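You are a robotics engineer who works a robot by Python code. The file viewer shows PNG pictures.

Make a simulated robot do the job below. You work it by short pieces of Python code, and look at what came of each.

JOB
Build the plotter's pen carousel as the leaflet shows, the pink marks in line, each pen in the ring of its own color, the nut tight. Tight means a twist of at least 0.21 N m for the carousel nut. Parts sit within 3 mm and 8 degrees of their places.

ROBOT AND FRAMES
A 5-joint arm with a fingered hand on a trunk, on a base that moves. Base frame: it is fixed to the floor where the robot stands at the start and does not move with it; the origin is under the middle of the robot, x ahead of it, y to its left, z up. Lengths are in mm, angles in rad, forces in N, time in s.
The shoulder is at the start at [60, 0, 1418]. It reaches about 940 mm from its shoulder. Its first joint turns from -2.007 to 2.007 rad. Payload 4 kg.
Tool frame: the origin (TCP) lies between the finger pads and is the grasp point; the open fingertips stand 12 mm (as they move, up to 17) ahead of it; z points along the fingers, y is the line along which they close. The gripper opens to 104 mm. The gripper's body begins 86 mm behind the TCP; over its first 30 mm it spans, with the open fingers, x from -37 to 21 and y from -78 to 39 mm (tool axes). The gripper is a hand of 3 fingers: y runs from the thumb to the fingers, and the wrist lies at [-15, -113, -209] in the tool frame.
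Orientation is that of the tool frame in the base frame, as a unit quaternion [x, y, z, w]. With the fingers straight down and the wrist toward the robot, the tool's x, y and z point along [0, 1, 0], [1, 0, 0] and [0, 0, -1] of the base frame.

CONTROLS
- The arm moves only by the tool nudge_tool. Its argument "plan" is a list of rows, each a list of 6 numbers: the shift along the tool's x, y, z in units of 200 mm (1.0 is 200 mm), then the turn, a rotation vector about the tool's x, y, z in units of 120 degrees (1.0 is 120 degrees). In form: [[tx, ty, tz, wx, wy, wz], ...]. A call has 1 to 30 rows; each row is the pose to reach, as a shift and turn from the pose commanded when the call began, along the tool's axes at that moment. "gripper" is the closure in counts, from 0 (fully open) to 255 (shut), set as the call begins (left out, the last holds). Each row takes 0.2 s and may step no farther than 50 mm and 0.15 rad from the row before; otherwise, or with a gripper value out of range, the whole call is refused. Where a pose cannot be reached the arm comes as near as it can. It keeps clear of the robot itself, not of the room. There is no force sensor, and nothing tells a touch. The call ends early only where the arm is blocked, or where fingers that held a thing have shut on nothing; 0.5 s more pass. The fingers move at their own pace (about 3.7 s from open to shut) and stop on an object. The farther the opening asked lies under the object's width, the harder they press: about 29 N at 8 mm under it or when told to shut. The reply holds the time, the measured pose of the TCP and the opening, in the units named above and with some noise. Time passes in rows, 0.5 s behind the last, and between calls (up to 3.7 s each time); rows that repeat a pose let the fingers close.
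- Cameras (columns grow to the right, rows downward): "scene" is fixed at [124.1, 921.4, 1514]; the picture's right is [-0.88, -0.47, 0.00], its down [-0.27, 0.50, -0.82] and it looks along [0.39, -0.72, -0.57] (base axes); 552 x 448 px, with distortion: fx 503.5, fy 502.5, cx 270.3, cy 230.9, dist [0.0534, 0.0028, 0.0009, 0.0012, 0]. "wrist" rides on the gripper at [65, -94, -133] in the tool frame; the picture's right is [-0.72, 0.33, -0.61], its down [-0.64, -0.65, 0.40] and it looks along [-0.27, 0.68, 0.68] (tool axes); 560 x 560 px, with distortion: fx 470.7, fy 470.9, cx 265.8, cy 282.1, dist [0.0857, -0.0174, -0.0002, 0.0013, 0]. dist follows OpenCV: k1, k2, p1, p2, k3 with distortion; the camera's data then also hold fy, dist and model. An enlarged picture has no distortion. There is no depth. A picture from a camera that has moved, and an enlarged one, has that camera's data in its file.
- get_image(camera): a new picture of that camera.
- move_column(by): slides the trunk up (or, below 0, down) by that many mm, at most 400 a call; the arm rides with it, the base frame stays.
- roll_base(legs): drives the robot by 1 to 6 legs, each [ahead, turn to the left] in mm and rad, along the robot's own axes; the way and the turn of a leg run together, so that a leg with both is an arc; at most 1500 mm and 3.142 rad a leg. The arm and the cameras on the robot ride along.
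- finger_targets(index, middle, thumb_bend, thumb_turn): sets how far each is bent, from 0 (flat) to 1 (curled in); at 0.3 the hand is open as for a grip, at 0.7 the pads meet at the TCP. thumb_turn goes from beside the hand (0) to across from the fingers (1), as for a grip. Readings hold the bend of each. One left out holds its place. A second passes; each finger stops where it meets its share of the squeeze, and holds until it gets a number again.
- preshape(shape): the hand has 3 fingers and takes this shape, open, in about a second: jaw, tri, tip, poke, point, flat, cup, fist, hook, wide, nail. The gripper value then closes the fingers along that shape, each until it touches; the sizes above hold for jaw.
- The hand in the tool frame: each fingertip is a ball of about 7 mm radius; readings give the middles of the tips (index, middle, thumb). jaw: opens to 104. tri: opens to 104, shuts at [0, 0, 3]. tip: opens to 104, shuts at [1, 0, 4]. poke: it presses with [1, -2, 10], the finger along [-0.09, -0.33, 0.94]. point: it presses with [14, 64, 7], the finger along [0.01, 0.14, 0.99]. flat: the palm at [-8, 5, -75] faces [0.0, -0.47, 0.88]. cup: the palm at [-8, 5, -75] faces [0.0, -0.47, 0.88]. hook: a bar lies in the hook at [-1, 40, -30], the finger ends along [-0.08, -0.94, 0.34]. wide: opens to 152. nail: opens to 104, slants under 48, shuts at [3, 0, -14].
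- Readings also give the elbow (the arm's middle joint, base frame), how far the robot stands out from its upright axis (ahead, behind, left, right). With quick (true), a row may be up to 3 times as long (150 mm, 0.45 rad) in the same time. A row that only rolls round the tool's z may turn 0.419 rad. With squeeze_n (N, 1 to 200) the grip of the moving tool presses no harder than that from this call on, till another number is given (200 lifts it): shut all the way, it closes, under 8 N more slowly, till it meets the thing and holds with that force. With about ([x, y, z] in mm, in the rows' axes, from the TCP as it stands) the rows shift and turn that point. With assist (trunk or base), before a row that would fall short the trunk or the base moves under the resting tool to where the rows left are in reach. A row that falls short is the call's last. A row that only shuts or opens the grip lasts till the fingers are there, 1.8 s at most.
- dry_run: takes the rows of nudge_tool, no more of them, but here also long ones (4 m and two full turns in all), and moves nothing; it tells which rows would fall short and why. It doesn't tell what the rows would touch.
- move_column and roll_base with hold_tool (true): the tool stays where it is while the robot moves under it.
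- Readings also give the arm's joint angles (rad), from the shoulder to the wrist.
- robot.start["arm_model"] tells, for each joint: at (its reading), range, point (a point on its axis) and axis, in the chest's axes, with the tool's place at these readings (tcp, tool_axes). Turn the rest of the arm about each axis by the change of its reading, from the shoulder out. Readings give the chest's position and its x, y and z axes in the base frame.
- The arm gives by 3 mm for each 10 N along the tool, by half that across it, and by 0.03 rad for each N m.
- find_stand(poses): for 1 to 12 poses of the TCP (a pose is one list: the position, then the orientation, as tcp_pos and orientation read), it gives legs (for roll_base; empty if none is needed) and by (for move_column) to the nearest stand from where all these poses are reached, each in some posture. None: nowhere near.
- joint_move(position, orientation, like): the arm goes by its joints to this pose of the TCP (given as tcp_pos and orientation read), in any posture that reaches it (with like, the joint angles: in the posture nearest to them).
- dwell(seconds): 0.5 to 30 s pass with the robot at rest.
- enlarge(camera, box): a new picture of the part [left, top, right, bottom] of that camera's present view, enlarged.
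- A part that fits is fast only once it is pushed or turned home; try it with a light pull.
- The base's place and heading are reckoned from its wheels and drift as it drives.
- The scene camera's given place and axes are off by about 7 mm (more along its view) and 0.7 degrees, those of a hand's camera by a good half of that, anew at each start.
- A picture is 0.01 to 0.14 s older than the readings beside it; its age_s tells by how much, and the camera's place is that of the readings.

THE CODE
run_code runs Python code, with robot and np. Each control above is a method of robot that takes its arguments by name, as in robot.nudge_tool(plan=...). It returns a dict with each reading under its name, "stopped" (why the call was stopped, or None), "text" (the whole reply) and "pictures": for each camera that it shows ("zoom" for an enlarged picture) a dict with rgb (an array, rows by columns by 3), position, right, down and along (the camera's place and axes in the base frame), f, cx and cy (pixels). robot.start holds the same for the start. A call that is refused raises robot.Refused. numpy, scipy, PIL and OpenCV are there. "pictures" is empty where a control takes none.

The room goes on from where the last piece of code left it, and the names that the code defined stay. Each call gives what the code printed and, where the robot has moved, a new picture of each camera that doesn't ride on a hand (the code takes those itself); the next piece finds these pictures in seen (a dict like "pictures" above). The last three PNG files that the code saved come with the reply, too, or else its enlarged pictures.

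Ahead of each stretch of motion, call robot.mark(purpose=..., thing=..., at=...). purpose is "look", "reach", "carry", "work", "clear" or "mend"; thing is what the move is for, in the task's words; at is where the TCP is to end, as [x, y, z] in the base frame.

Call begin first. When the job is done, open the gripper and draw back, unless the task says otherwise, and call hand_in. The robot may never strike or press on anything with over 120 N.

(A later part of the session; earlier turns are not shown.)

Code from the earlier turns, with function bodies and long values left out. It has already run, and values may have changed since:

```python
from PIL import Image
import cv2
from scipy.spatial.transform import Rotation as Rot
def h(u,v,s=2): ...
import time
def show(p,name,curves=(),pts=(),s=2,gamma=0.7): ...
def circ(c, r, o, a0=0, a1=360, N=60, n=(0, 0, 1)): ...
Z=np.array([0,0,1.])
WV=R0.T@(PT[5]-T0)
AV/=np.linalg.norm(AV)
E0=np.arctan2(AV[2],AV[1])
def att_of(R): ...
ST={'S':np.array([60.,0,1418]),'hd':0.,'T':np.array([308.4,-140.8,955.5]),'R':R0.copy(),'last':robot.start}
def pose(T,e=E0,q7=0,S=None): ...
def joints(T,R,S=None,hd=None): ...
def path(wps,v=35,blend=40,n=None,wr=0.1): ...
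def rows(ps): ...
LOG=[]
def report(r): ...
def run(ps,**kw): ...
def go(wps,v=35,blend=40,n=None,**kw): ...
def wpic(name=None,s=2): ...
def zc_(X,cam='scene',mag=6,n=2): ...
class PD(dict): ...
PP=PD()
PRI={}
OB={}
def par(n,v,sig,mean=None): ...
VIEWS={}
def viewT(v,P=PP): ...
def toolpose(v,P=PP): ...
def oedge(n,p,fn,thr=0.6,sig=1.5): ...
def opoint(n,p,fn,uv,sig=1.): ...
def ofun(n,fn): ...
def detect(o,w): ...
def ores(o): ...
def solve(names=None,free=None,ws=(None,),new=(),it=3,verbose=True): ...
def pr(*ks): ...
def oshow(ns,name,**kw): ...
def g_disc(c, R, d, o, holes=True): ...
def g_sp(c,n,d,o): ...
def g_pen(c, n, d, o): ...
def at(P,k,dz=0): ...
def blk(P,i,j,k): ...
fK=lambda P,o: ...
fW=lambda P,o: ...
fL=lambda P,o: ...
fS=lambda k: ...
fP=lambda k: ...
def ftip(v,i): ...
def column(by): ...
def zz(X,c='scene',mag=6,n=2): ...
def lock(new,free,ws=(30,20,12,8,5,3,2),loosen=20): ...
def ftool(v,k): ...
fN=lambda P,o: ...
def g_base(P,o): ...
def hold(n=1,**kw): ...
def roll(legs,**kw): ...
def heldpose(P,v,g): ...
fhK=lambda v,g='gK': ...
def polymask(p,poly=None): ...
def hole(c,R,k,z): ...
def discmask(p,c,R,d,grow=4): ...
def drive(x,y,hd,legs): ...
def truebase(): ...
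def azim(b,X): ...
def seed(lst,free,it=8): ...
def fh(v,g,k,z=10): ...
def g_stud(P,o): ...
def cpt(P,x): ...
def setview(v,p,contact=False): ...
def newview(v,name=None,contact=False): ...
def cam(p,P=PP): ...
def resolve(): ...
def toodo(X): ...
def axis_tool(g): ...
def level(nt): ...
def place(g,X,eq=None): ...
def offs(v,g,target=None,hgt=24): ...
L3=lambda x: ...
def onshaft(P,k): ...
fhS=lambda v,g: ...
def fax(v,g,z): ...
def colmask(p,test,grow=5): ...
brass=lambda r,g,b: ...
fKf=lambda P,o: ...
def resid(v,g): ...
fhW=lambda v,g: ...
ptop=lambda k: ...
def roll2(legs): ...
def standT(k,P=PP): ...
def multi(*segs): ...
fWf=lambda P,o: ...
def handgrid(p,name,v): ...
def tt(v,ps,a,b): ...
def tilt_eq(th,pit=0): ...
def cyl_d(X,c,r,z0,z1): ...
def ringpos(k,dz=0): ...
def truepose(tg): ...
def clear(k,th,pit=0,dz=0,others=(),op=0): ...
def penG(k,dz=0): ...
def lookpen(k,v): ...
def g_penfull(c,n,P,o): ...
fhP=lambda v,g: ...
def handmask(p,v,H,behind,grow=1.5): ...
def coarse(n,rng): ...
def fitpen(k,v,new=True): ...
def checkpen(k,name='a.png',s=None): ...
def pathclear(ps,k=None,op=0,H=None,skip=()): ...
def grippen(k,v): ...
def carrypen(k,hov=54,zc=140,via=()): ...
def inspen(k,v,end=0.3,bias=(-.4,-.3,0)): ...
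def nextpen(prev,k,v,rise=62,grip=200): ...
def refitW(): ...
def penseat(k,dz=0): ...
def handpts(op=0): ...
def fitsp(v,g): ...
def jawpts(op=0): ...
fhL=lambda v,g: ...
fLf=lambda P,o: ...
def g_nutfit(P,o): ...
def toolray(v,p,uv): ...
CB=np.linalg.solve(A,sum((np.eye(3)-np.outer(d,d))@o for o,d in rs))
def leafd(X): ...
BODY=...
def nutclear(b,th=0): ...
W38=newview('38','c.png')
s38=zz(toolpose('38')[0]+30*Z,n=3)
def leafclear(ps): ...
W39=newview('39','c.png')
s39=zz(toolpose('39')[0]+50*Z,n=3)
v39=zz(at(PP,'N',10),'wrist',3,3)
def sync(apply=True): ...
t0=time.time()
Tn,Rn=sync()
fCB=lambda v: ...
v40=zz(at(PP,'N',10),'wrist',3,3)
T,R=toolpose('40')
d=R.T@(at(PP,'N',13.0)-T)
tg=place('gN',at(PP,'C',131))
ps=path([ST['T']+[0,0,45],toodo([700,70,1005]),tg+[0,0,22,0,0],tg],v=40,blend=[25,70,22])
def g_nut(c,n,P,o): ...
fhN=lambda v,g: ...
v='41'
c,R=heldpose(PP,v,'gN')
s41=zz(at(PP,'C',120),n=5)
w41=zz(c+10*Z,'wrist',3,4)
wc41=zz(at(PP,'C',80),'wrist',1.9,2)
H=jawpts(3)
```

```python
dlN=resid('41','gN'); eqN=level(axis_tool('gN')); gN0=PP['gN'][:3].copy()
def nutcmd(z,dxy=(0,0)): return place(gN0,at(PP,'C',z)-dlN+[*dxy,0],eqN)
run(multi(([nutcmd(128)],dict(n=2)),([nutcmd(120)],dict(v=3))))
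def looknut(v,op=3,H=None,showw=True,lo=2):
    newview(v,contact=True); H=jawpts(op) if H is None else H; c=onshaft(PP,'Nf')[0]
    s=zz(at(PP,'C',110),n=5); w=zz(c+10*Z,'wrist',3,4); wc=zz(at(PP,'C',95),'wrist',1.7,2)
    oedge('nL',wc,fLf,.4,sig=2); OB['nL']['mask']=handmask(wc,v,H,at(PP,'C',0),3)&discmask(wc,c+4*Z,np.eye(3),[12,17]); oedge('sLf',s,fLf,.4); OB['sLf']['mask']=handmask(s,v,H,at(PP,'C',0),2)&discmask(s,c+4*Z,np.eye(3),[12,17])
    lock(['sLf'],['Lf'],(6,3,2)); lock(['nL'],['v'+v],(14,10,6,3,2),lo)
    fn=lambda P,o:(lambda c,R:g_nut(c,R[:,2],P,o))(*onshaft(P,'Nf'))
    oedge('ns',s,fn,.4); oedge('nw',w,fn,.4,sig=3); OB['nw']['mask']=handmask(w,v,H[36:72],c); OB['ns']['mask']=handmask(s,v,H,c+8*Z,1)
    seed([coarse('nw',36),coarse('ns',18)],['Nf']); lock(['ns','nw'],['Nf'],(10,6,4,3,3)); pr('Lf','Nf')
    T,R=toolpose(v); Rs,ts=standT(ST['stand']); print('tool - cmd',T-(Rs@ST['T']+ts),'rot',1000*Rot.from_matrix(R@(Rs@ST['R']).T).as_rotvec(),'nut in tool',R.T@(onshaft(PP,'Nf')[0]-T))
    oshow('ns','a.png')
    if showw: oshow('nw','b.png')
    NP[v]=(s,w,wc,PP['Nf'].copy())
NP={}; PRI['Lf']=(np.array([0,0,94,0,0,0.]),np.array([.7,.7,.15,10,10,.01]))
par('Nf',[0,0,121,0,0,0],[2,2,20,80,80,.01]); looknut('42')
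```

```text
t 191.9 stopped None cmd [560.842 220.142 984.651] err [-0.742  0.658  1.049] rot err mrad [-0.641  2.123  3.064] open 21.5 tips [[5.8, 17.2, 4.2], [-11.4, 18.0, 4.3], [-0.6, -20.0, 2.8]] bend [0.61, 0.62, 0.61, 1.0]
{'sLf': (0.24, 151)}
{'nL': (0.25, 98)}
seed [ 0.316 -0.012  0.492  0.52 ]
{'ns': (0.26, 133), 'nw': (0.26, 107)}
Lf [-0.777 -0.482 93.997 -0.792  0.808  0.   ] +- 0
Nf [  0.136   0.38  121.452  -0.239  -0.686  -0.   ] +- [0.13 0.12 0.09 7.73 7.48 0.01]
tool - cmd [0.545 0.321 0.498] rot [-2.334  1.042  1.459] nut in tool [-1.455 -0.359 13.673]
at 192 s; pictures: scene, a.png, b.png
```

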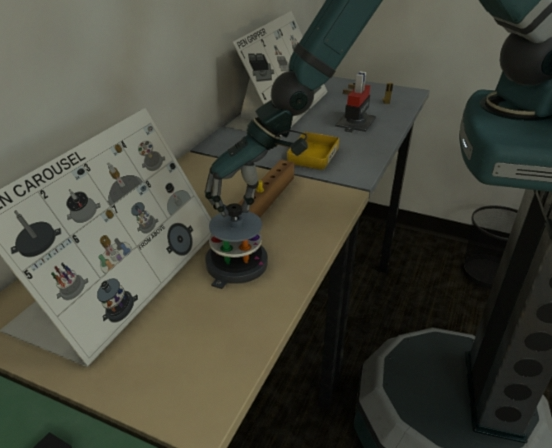

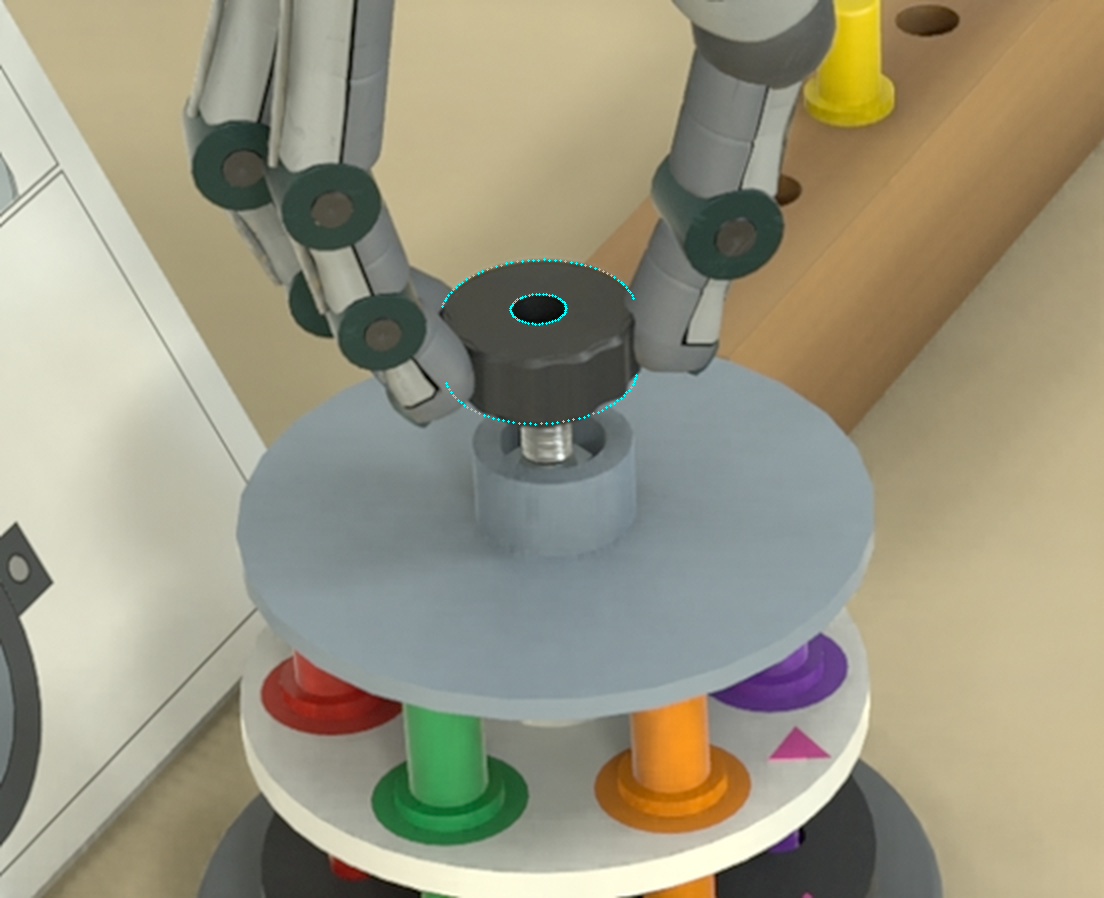

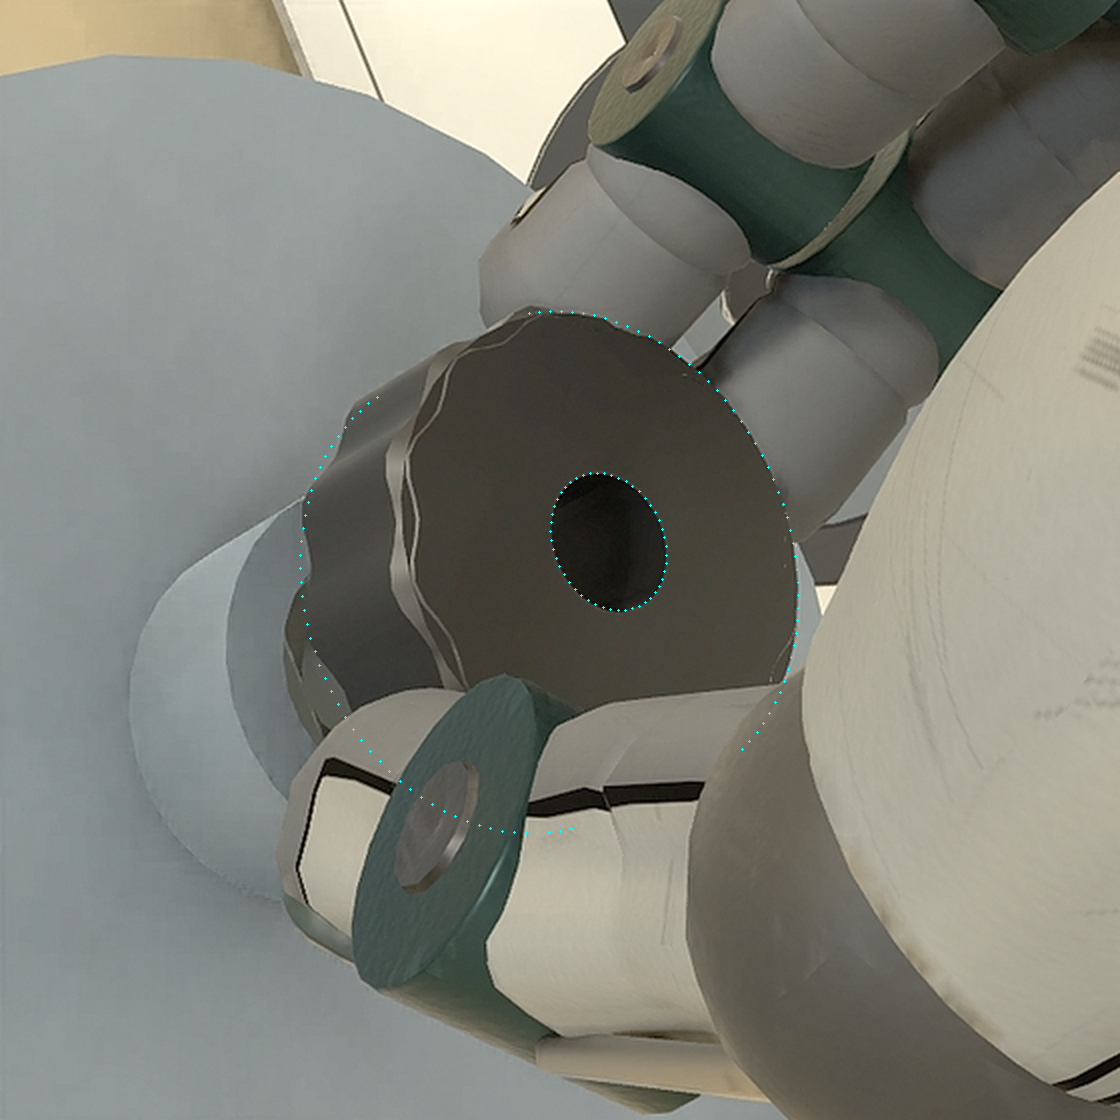

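```python
import inspect
print(robot.start['arm_model'])
s=zz(at(PP,'C',110),'scene',5,2); show(s,'a.png')
w=robot.get_image(camera='wrist')['pictures']['wrist']; show(w,'b.png')
sc=robot.get_image(camera='scene')['pictures']['scene']; show(sc,'c.png')
print(WV,AV,E0,eqN,gN0,dlN)
```

```text
{'at': [0.57369, 1.68267, 0.0, 2.33001, 0.0, -2.0101, 0.04276], 'range': [[-1.95477, 1.95477], [-0.31416, 2.70526], [0.0, 0.0], [0.03491, 2.56563], [0.0, 0.0], [-2.00713, 2.00713], [-3.00197, 3.00197]], 'point': [[60.0, 0.0, -99.9], [60.0, 0.0, 0.1], [144.9, -54.9, -11.3], [339.7, -180.8, -75.0], [287.0, -146.7, -176.6], [132.1, -46.6, -331.9], [185.4, -81.1, -361.2]], 'axis': [[0.0, 0.0, -1.0], [0.5427, 0.8399, 0.0], [0.0, 0.0, 0.0], [0.5427, 0.8399, 0.0], [0.0, 0.0, 0.0], [0.5427, 0.8399, 0.0], [0.7628, -0.4928, -0.4187]], 'slides': [False, False, False, False, False, False, False], 'tcp': [308.4, -140.8, -461.9], 'tool_axes': [[0.5572, 0.8294, 0.0388], [0.7211, -0.5066, 0.4727], [0.4117, -0.2354, -0.8804]]}
[ -15.064 -113.4   -209.21 ] [0.    0.602 0.799] 0.9250784223057751 [0.913 0.06 ] [-1.114 -0.453 13.448] [ 0.686 -0.281 -1.19 ]
at 192 s; pictures: a.png, b.png, c.png
```

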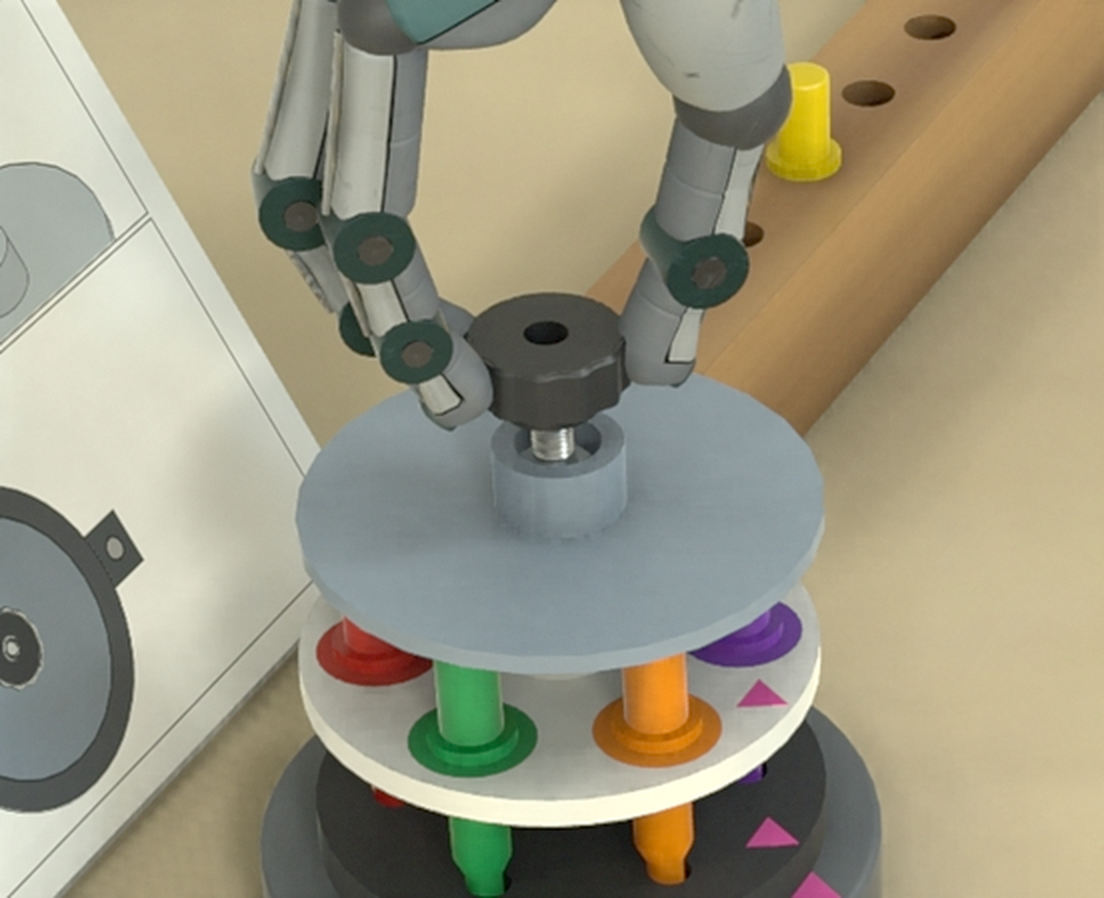

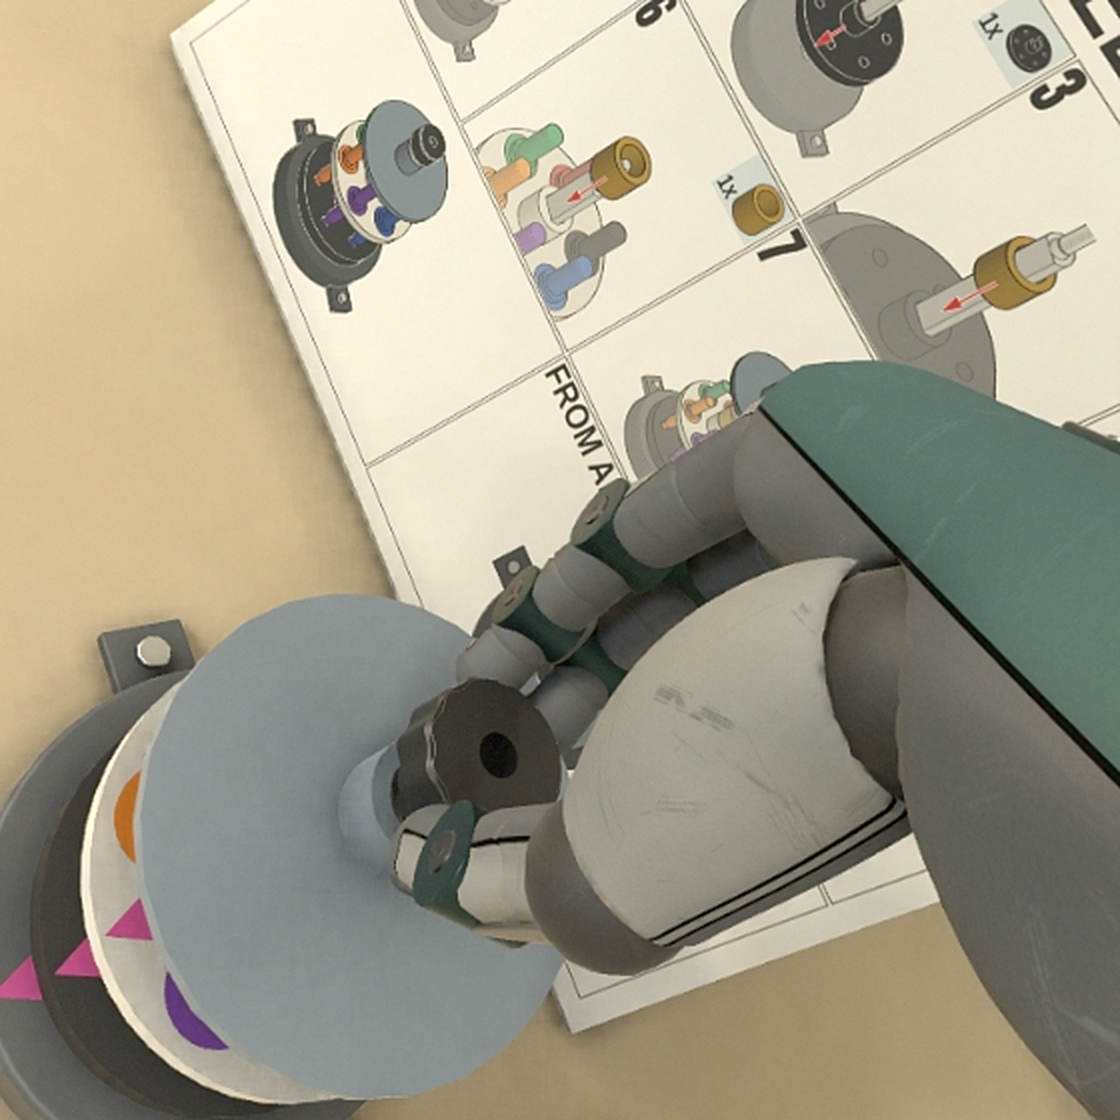

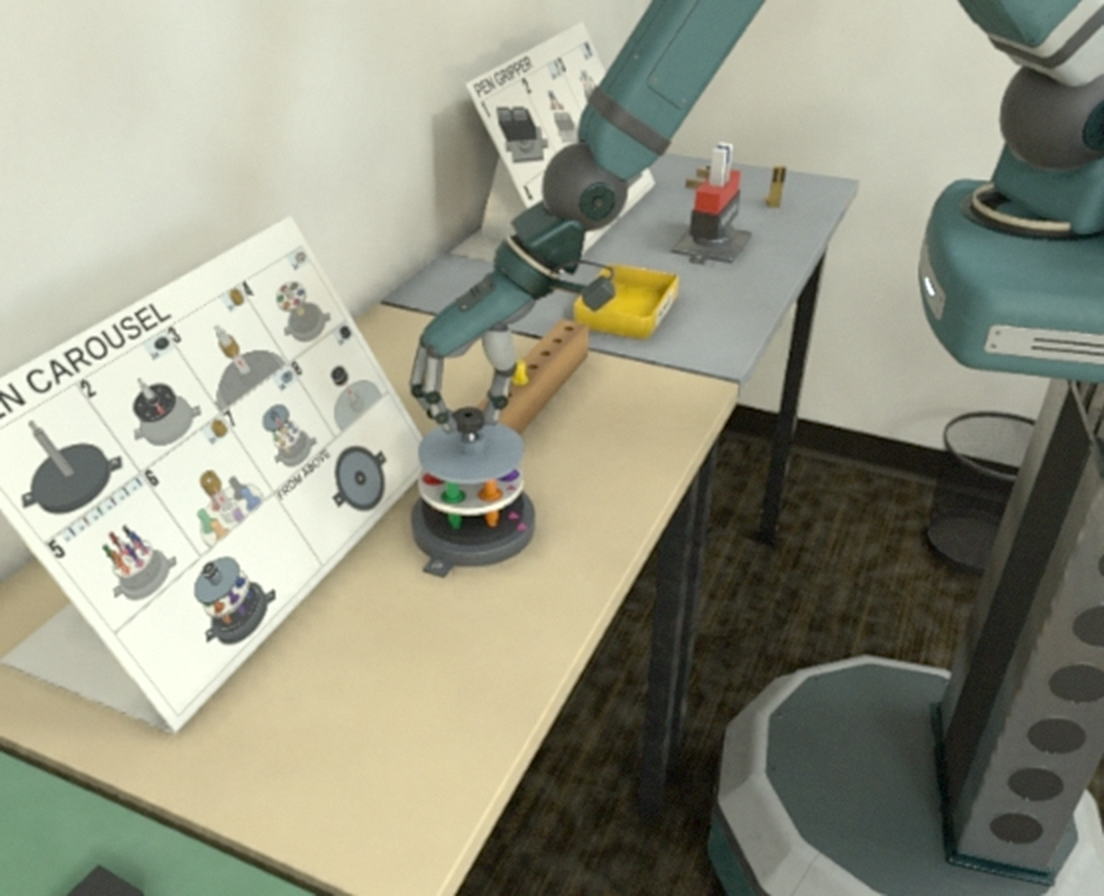

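```python
w_=nutcmd(117.5)
robot.mark(purpose='work',thing='carousel nut',at=L3(w_[:3]))
r=go([w_],v=3)
print(r['text'])
looknut('43')
```

```text
t 192.7 stopped None cmd [560.842 220.142 982.151] err [0.558 1.258 0.649] rot err mrad [-0.641  2.123  3.064] open 21.5 tips [[5.8, 17.2, 4.2], [-11.4, 18.0, 4.3], [-0.6, -20.0, 2.8]] bend [0.61, 0.62, 0.61, 1.0]
clock: 192.7
tcp_pos: [561.4, 221.4, 982.8]
orientation: [0.426, 0.904, 0.012, -0.015]
opening: 21.5
shape: jaw
bend: [0.61, 0.62, 0.61, 1.0]
fingertips: [[5.8, 17.2, 4.2], [-11.4, 18.0, 4.3], [-0.6, -20.0, 2.8]]
joint angles: [-0.508, 0.679, 0.0, 1.864, 0.0, -0.058, 0.058]
elbow: [316.0, -21.5, 1462.3]
joints allow a turn about the tool's z of: [0.0, 0.0]
trunk travel left (down, up): [-734.0, 256.0]
robot x, y, heading: [78.4, -200.0, 0.229]
stands out: [626.0, 286.0, 336.0, 326.0]
chest position: [77.8, -201.4, 1220.7]
chest axes: [[0.974, 0.2265, 0.0], [-0.2265, 0.974, -0.0001], [0.0, 0.0001, 1.0]]
{'sLf': (0.24, 151)}
{'nL': (0.25, 94)}
seed [ 0.042 -0.004  0.266  0.038]
{'ns': (0.26, 137), 'nw': (0.25, 108)}
Lf [-0.781 -0.479 93.997 -0.681  0.907 -0.   ] +- 0
Nf [  0.365   0.296 118.402  -3.23   -3.32   -0.   ] +- [0.13 0.12 0.09 7.86 7.62 0.01]
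tool - cmd [0.649 0.325 0.127] rot [-2.065  1.421  3.138] nut in tool [-1.616 -0.323 13.847]
at 193 s; pictures: scene, a.png, b.png
```

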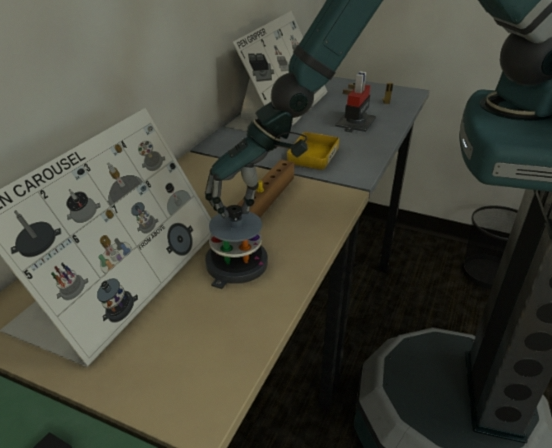

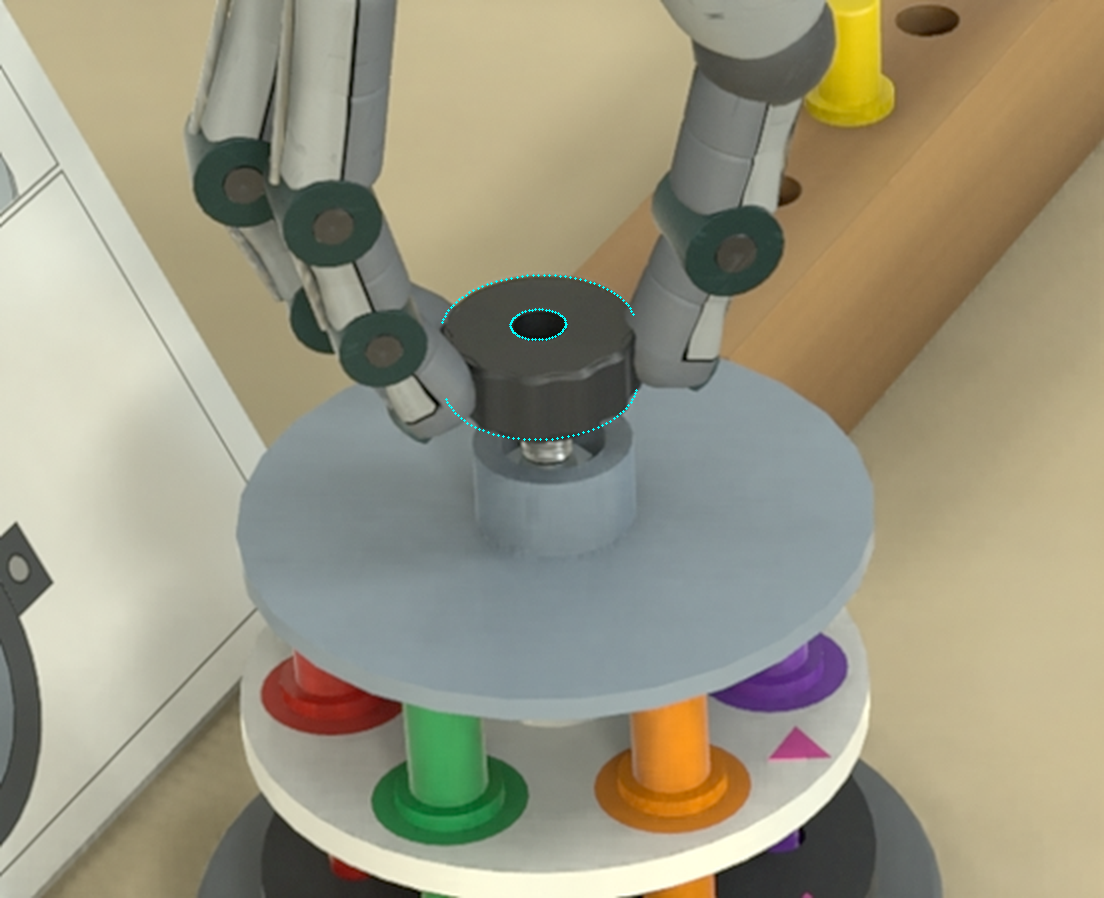

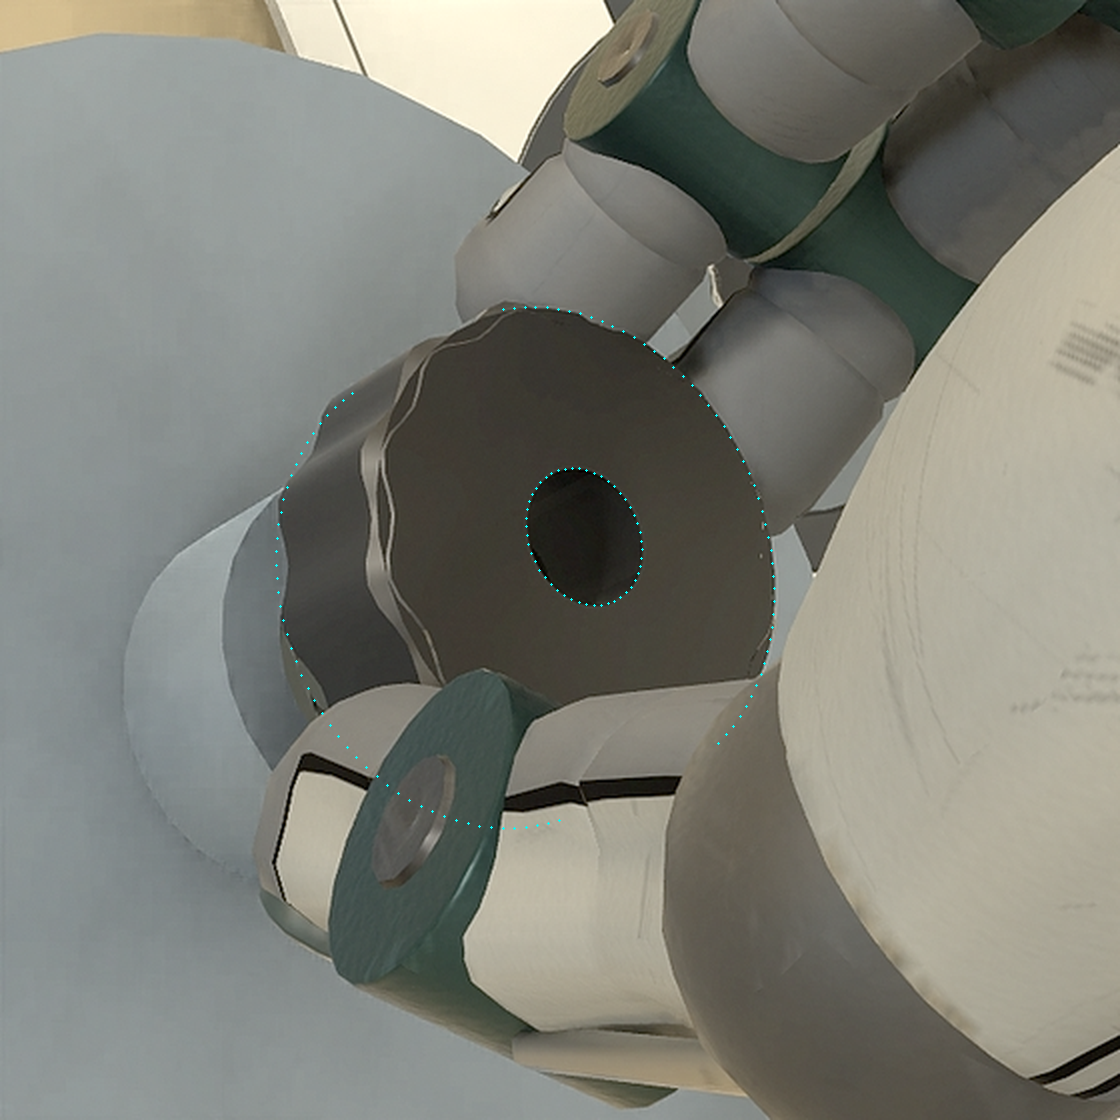

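```python
w_=nutcmd(111.5,(-.3,-.2))
robot.mark(purpose='work',thing='carousel nut',at=L3(w_[:3]))
r=go([w_],v=3)
looknut('44')
```

```text
t 193.8 stopped None cmd [560.538 219.948 976.151] err [-0.938  1.052  3.849] rot err mrad [-0.569 -2.375  3.735] open 21.5 tips [[5.8, 17.2, 4.2], [-10.8, 17.9, 4.3], [-0.6, -20.0, 2.8]] bend [0.61, 0.62, 0.61, 1.0]
{'sLf': (0.24, 137)}
{'nL': (0.26, 94)}
seed [ 0.043 -0.051  0.21   0.072]
{'ns': (0.25, 134), 'nw': (0.23, 107)}
Lf [-0.756 -0.481 93.999 -0.84   0.944  0.   ] +- 0
Nf [  0.229  -0.09  117.116  -3.293  -3.026  -0.   ] +- [0.13 0.11 0.09 7.66 7.4  0.01]
tool - cmd [1.056 0.253 3.753] rot [ 0.058 -1.894  3.038] nut in tool [-1.497 -0.622 12.759]
at 194 s; pictures: scene, a.png, b.png
```

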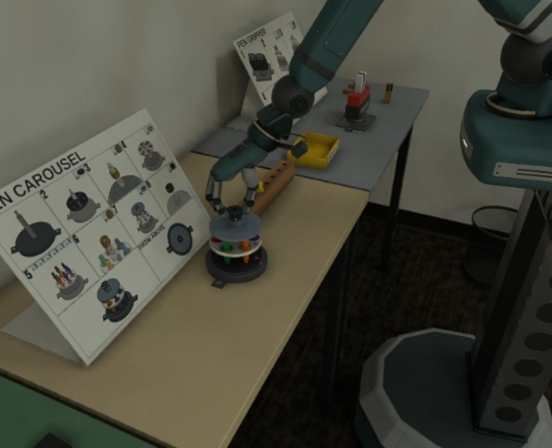

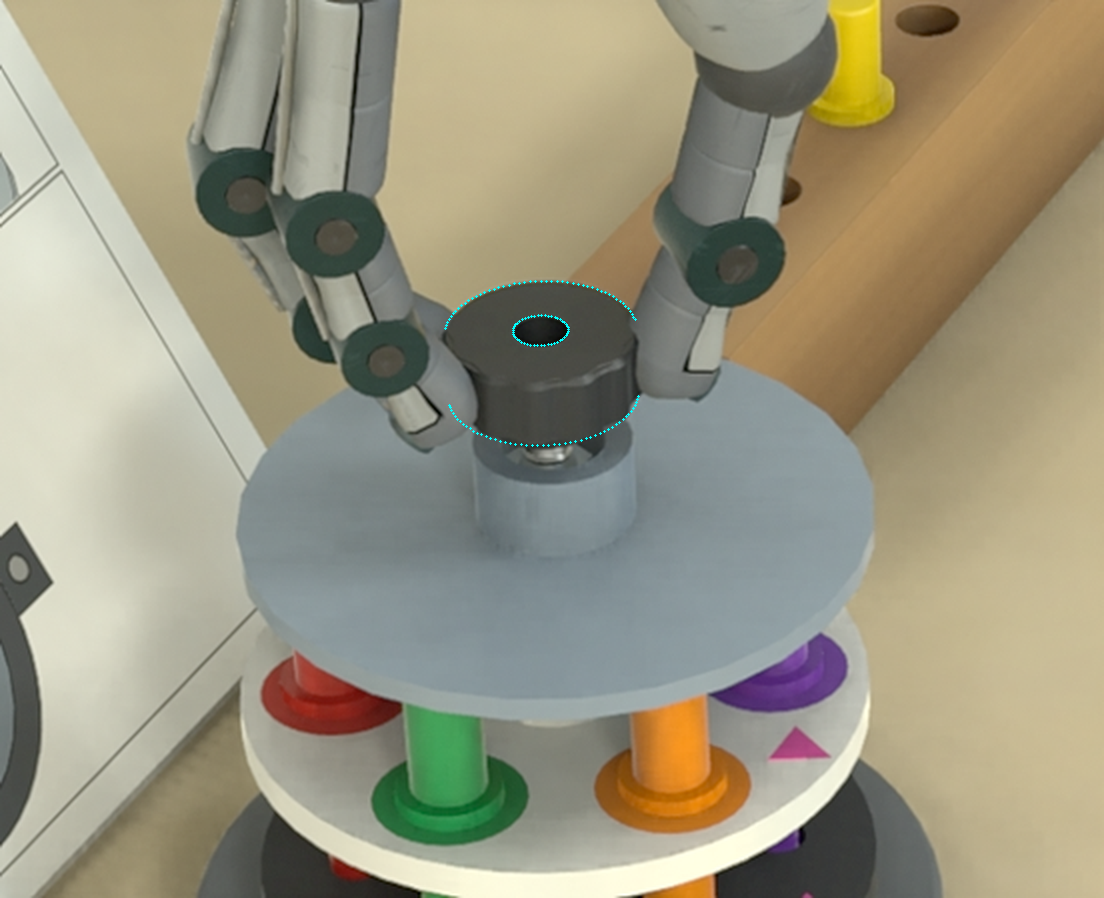

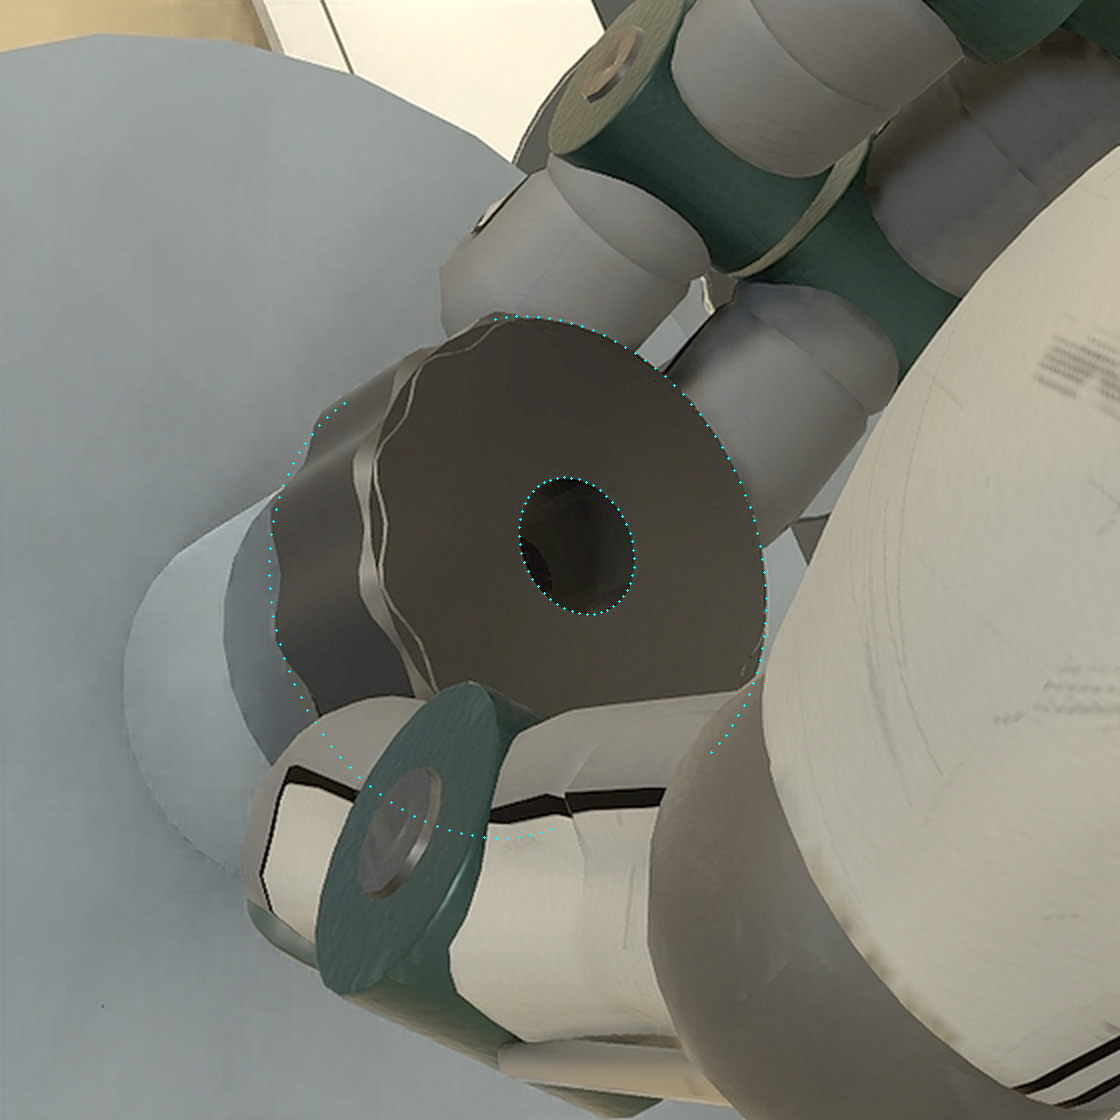

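```python
dl=np.array([.8,.1,-.4])
def nutpose(pv,z,th,pit=0,dxy=(0,0)): return place(pv,at(PP,'C',z)-dl+[*dxy,0],tilt_eq(th,pit))
def TR(w): return (np.array(w[:3]),pose(w[:3],w[3],w[4]))
def ease(n):
    wgt=np.minimum(np.minimum(np.arange(n)+.8,np.arange(n)[::-1]+.8),2.); return np.cumsum(wgt)/wgt.sum()
print(tilt_eq(2),tilt_eq(-24))
pv=[-1.5,-.6,3.3]
print(nutpose(pv,126.56,2),ST['T'])
ps=[TR(nutpose(pv,123.2+1.3*t,2-26*t)) for t in ease(9)]
print(leafclear(ps)); print(np.array([joints(*p) for p in ps]))
print(robot.dry_run(plan=rows(ps))['text'])
```

```text
(np.float64(0.9242743985175625), np.float64(-0.057965053038943413)) (np.float64(0.8177239393563306), np.float64(0.6369670990621275))
[560.155 220.653 980.184   0.924  -0.058] [560.538 219.948 976.151]
[110. 108. 107. 106. 105. 104. 104. 104. 104.]
[[-0.512  0.692  0.     1.851  0.    -0.048 -0.018]
 [-0.507  0.692  0.     1.856  0.    -0.053  0.071]
 [-0.501  0.69   0.     1.867  0.    -0.067  0.169]
 [-0.495  0.688  0.     1.881  0.    -0.09   0.265]
 [-0.49   0.686  0.     1.899  0.    -0.121  0.359]
 [-0.486  0.684  0.     1.92   0.    -0.159  0.448]
 [-0.482  0.684  0.     1.942  0.    -0.203  0.533]
 [-0.479  0.684  0.     1.964  0.    -0.248  0.606]
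 [-0.478  0.685  0.     1.973  0.    -0.27   0.637]]
every row is in reach
fingertips at the last pose, as now bent (base frame): [[578.0, 230.0, 977.0], [580.0, 215.0, 970.0], [542.0, 217.0, 976.0]]
at 194 s; pictures: scene
```

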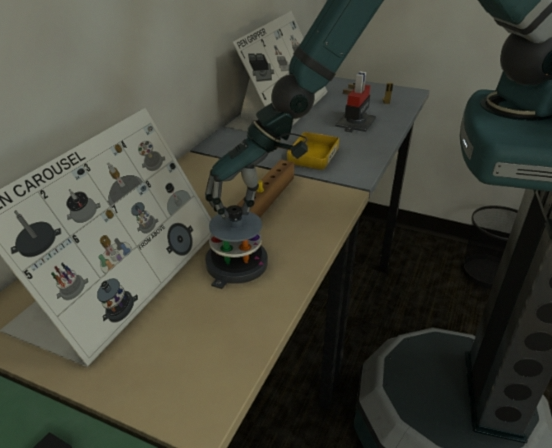

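```python
ps=[TR(nutpose(pv,123.0+1.5*t,-2-22*t)) for t in ease(7)]
robot.mark(purpose='work',thing='carousel nut',at=L3(ps[-1][0]))
r=run(ps)
looknut('45')
```

```text
t 195.6 stopped None cmd [561.46  219.243 978.503] err [ 0.84  -0.043  0.497] rot err mrad [-4.718 -1.136  3.648] open 22.2 tips [[5.8, 17.2, 4.2], [-10.5, 16.0, 3.6], [0.5, -21.0, 3.7]] bend [0.61, 0.63, 0.61, 1.0]
{'sLf': (0.25, 133)}
{'nL': (0.27, 75)}
seed [-0.039  0.062 -0.218 -0.138]
{'ns': (0.26, 133), 'nw': (0.26, 104)}
Lf [-0.776 -0.466 93.997 -0.708  1.277  0.   ] +- 0
Nf [  0.103  -0.082 117.078  -3.941  -3.693   0.   ] +- [0.13 0.12 0.09 8.21 8.57 0.01]
tool - cmd [ 1.016 -0.136  1.137] rot [-4.413 -0.82   3.914] nut in tool [-4.929 -0.671 11.58 ]
at 196 s; pictures: scene, a.png, b.png
```

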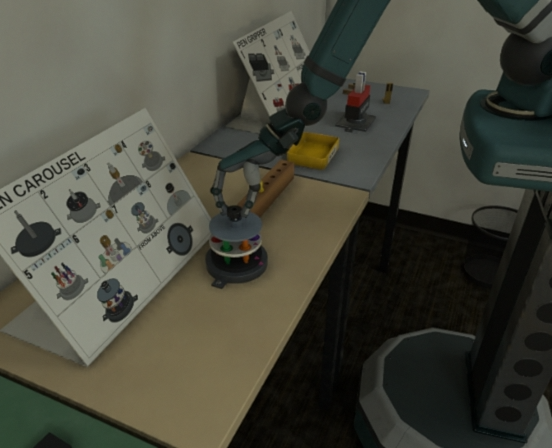

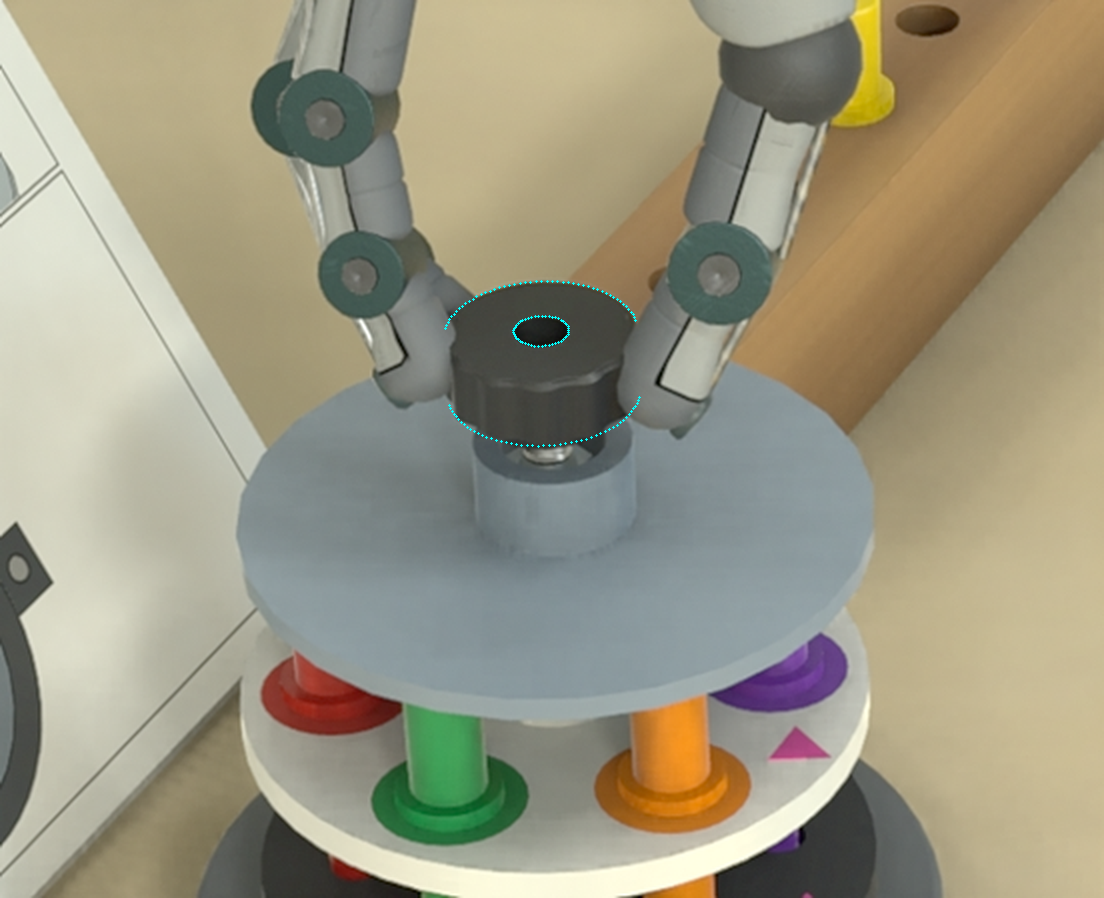

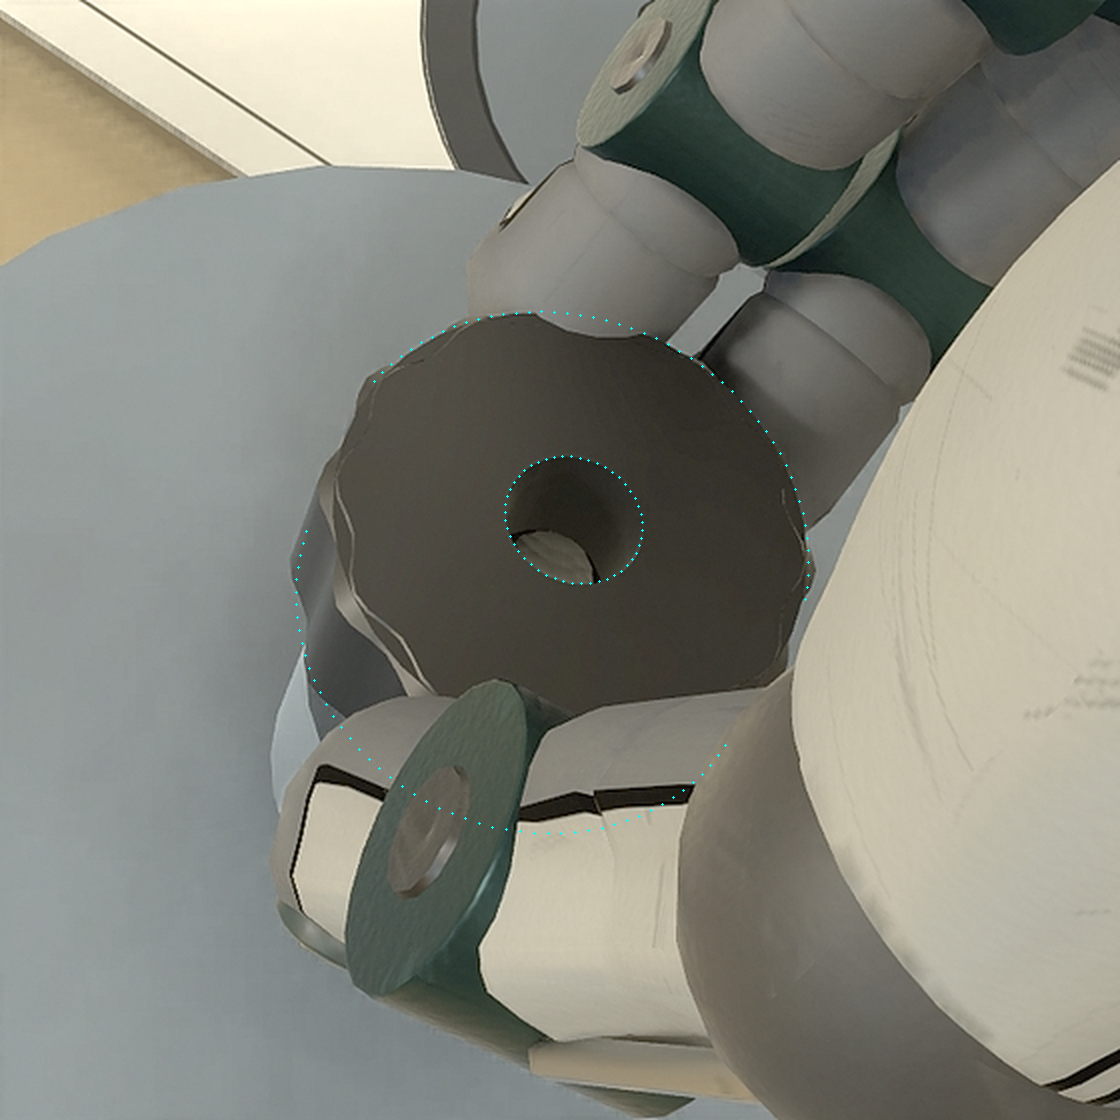

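```python
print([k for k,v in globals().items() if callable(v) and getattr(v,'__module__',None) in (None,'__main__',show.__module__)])
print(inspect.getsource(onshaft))
def crop(p,box,s=5,g=.5):
    a=np.asarray(p['rgb'],float)[box[1]:box[3],box[0]:box[2]]; a=(a/70).clip(0,1)**.8
    return cv2.resize((a*255).astype(np.uint8),None,fx=s,fy=s,interpolation=cv2.INTER_CUBIC)
import cv2
Image.fromarray(np.vstack([crop(NP[v][0],(205,130,335,240)) for v in ('44','45')])).save('a.png')
```

```text
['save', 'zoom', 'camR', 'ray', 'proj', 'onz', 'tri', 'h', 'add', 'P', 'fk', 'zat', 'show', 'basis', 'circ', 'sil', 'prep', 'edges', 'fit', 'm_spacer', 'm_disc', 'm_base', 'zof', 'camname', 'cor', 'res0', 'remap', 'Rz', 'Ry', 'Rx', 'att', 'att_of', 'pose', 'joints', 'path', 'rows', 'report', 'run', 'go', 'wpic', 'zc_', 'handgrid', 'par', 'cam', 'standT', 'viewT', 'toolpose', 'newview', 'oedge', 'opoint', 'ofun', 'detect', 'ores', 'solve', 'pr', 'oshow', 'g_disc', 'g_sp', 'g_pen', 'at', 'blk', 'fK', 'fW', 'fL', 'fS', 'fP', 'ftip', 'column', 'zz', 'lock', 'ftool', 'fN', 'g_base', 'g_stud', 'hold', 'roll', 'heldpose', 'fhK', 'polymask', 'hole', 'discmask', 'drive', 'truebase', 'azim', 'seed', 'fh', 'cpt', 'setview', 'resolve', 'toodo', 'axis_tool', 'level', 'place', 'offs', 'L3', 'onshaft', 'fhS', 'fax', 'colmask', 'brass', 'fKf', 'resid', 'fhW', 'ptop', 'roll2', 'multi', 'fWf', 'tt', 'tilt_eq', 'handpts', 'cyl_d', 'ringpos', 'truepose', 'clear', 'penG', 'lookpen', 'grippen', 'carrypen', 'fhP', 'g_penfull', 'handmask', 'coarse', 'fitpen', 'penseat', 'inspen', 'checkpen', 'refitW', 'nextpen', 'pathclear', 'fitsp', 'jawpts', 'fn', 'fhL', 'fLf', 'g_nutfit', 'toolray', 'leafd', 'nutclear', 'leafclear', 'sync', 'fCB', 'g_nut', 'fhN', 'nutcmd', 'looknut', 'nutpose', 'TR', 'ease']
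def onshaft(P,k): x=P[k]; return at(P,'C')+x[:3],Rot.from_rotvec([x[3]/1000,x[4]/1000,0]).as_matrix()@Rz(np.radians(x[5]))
at 196 s; pictures: a.png
```

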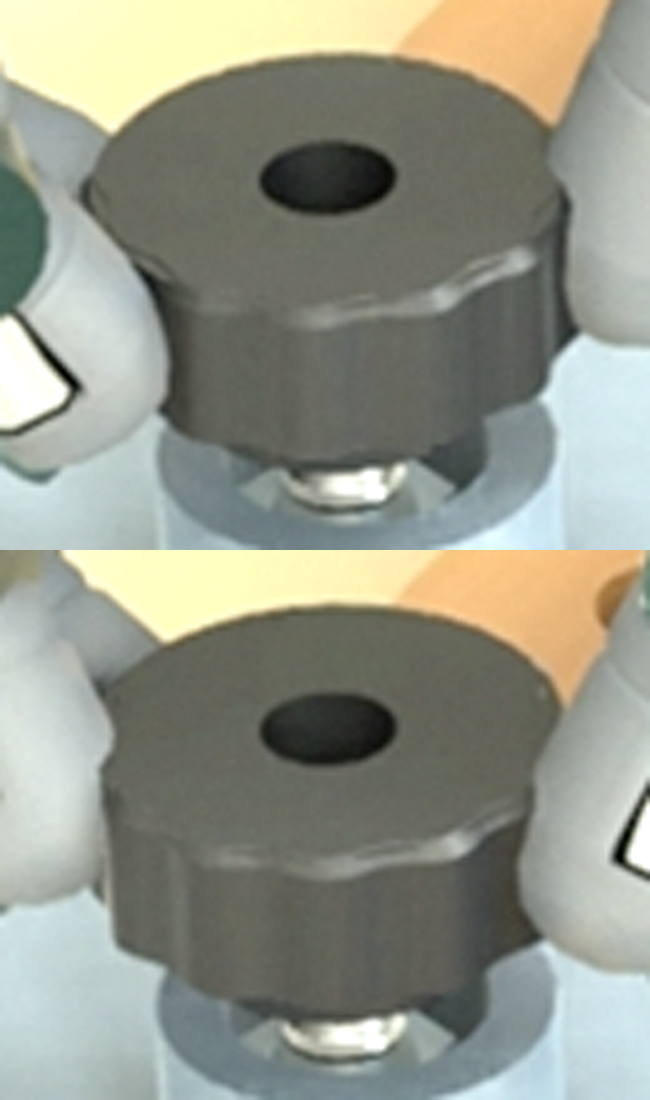

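```python
seen_=set()
for r_,_,_ in LOG:
    if r_.get('shape')=='jaw':
        k=round(r_['opening']/3)
        if k not in seen_: seen_.add(k); print(r_['opening'],r_['fingertips'],r_['bend'])
print(PP['dN'],PP['dN2'])
print(BODY.shape)
s=zz(at(PP,'C',135),'scene',6,6); show(s,'a.png')
```

```text
58.8 [[5.7, 37.8, 3.7], [-10.8, 36.1, 2.4], [-1.1, -37.7, 3.0]] [0.47, 0.48, 0.48, 1.0]
41.9 [[6.9, 27.3, 4.7], [-10.3, 28.7, 3.7], [0.5, -27.8, 3.0]] [0.55, 0.54, 0.54, 1.0]
19.4 [[5.7, 16.4, 3.6], [-10.9, 16.2, 2.6], [-0.9, -17.4, 2.6]] [0.64, 0.63, 0.63, 1.0]
48.6 [[5.9, 30.8, 4.4], [-10.5, 31.0, 4.2], [0.2, -33.4, 2.5]] [0.51, 0.51, 0.51, 1.0]
35.8 [[6.2, 25.7, 4.1], [-10.9, 25.8, 3.1], [0.1, -26.8, 3.0]] [0.55, 0.55, 0.56, 1.0]
15.5 [[6.0, 11.9, 3.9], [-11.3, 16.1, 4.3], [0.8, -15.8, 3.0]] [0.66, 0.63, 0.63, 1.0]
45.9 [[6.5, 31.2, 3.8], [-10.9, 31.5, 4.1], [0.0, -31.5, 2.3]] [0.52, 0.52, 0.53, 1.0]
94.6 [[4.7, 55.5, 3.9], [-11.0, 52.0, 4.2], [0.1, -58.2, 2.3]] [0.32, 0.35, 0.34, 0.97]
38.8 [[5.7, 26.3, 4.6], [-11.1, 25.5, 3.6], [0.4, -28.1, 2.6]] [0.55, 0.55, 0.55, 1.0]
33.9 [[5.9, 23.1, 4.0], [-11.0, 24.3, 3.8], [-0.2, -25.3, 2.8]] [0.58, 0.57, 0.57, 1.0]
52.0 [[6.0, 33.9, 4.5], [-11.0, 33.3, 4.0], [0.4, -34.0, 3.1]] [0.5, 0.5, 0.51, 1.0]
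23.8 [[6.2, 19.5, 4.2], [-10.9, 17.6, 3.7], [0.2, -20.3, 2.6]] [0.61, 0.62, 0.6, 1.0]
21.5 [[5.8, 17.2, 4.2], [-11.4, 18.0, 4.3], [-0.6, -20.0, 2.8]] [0.61, 0.62, 0.61, 1.0]
[15.652  4.403] [15.412  3.97 ]
(115, 4)
at 196 s; pictures: a.png
```

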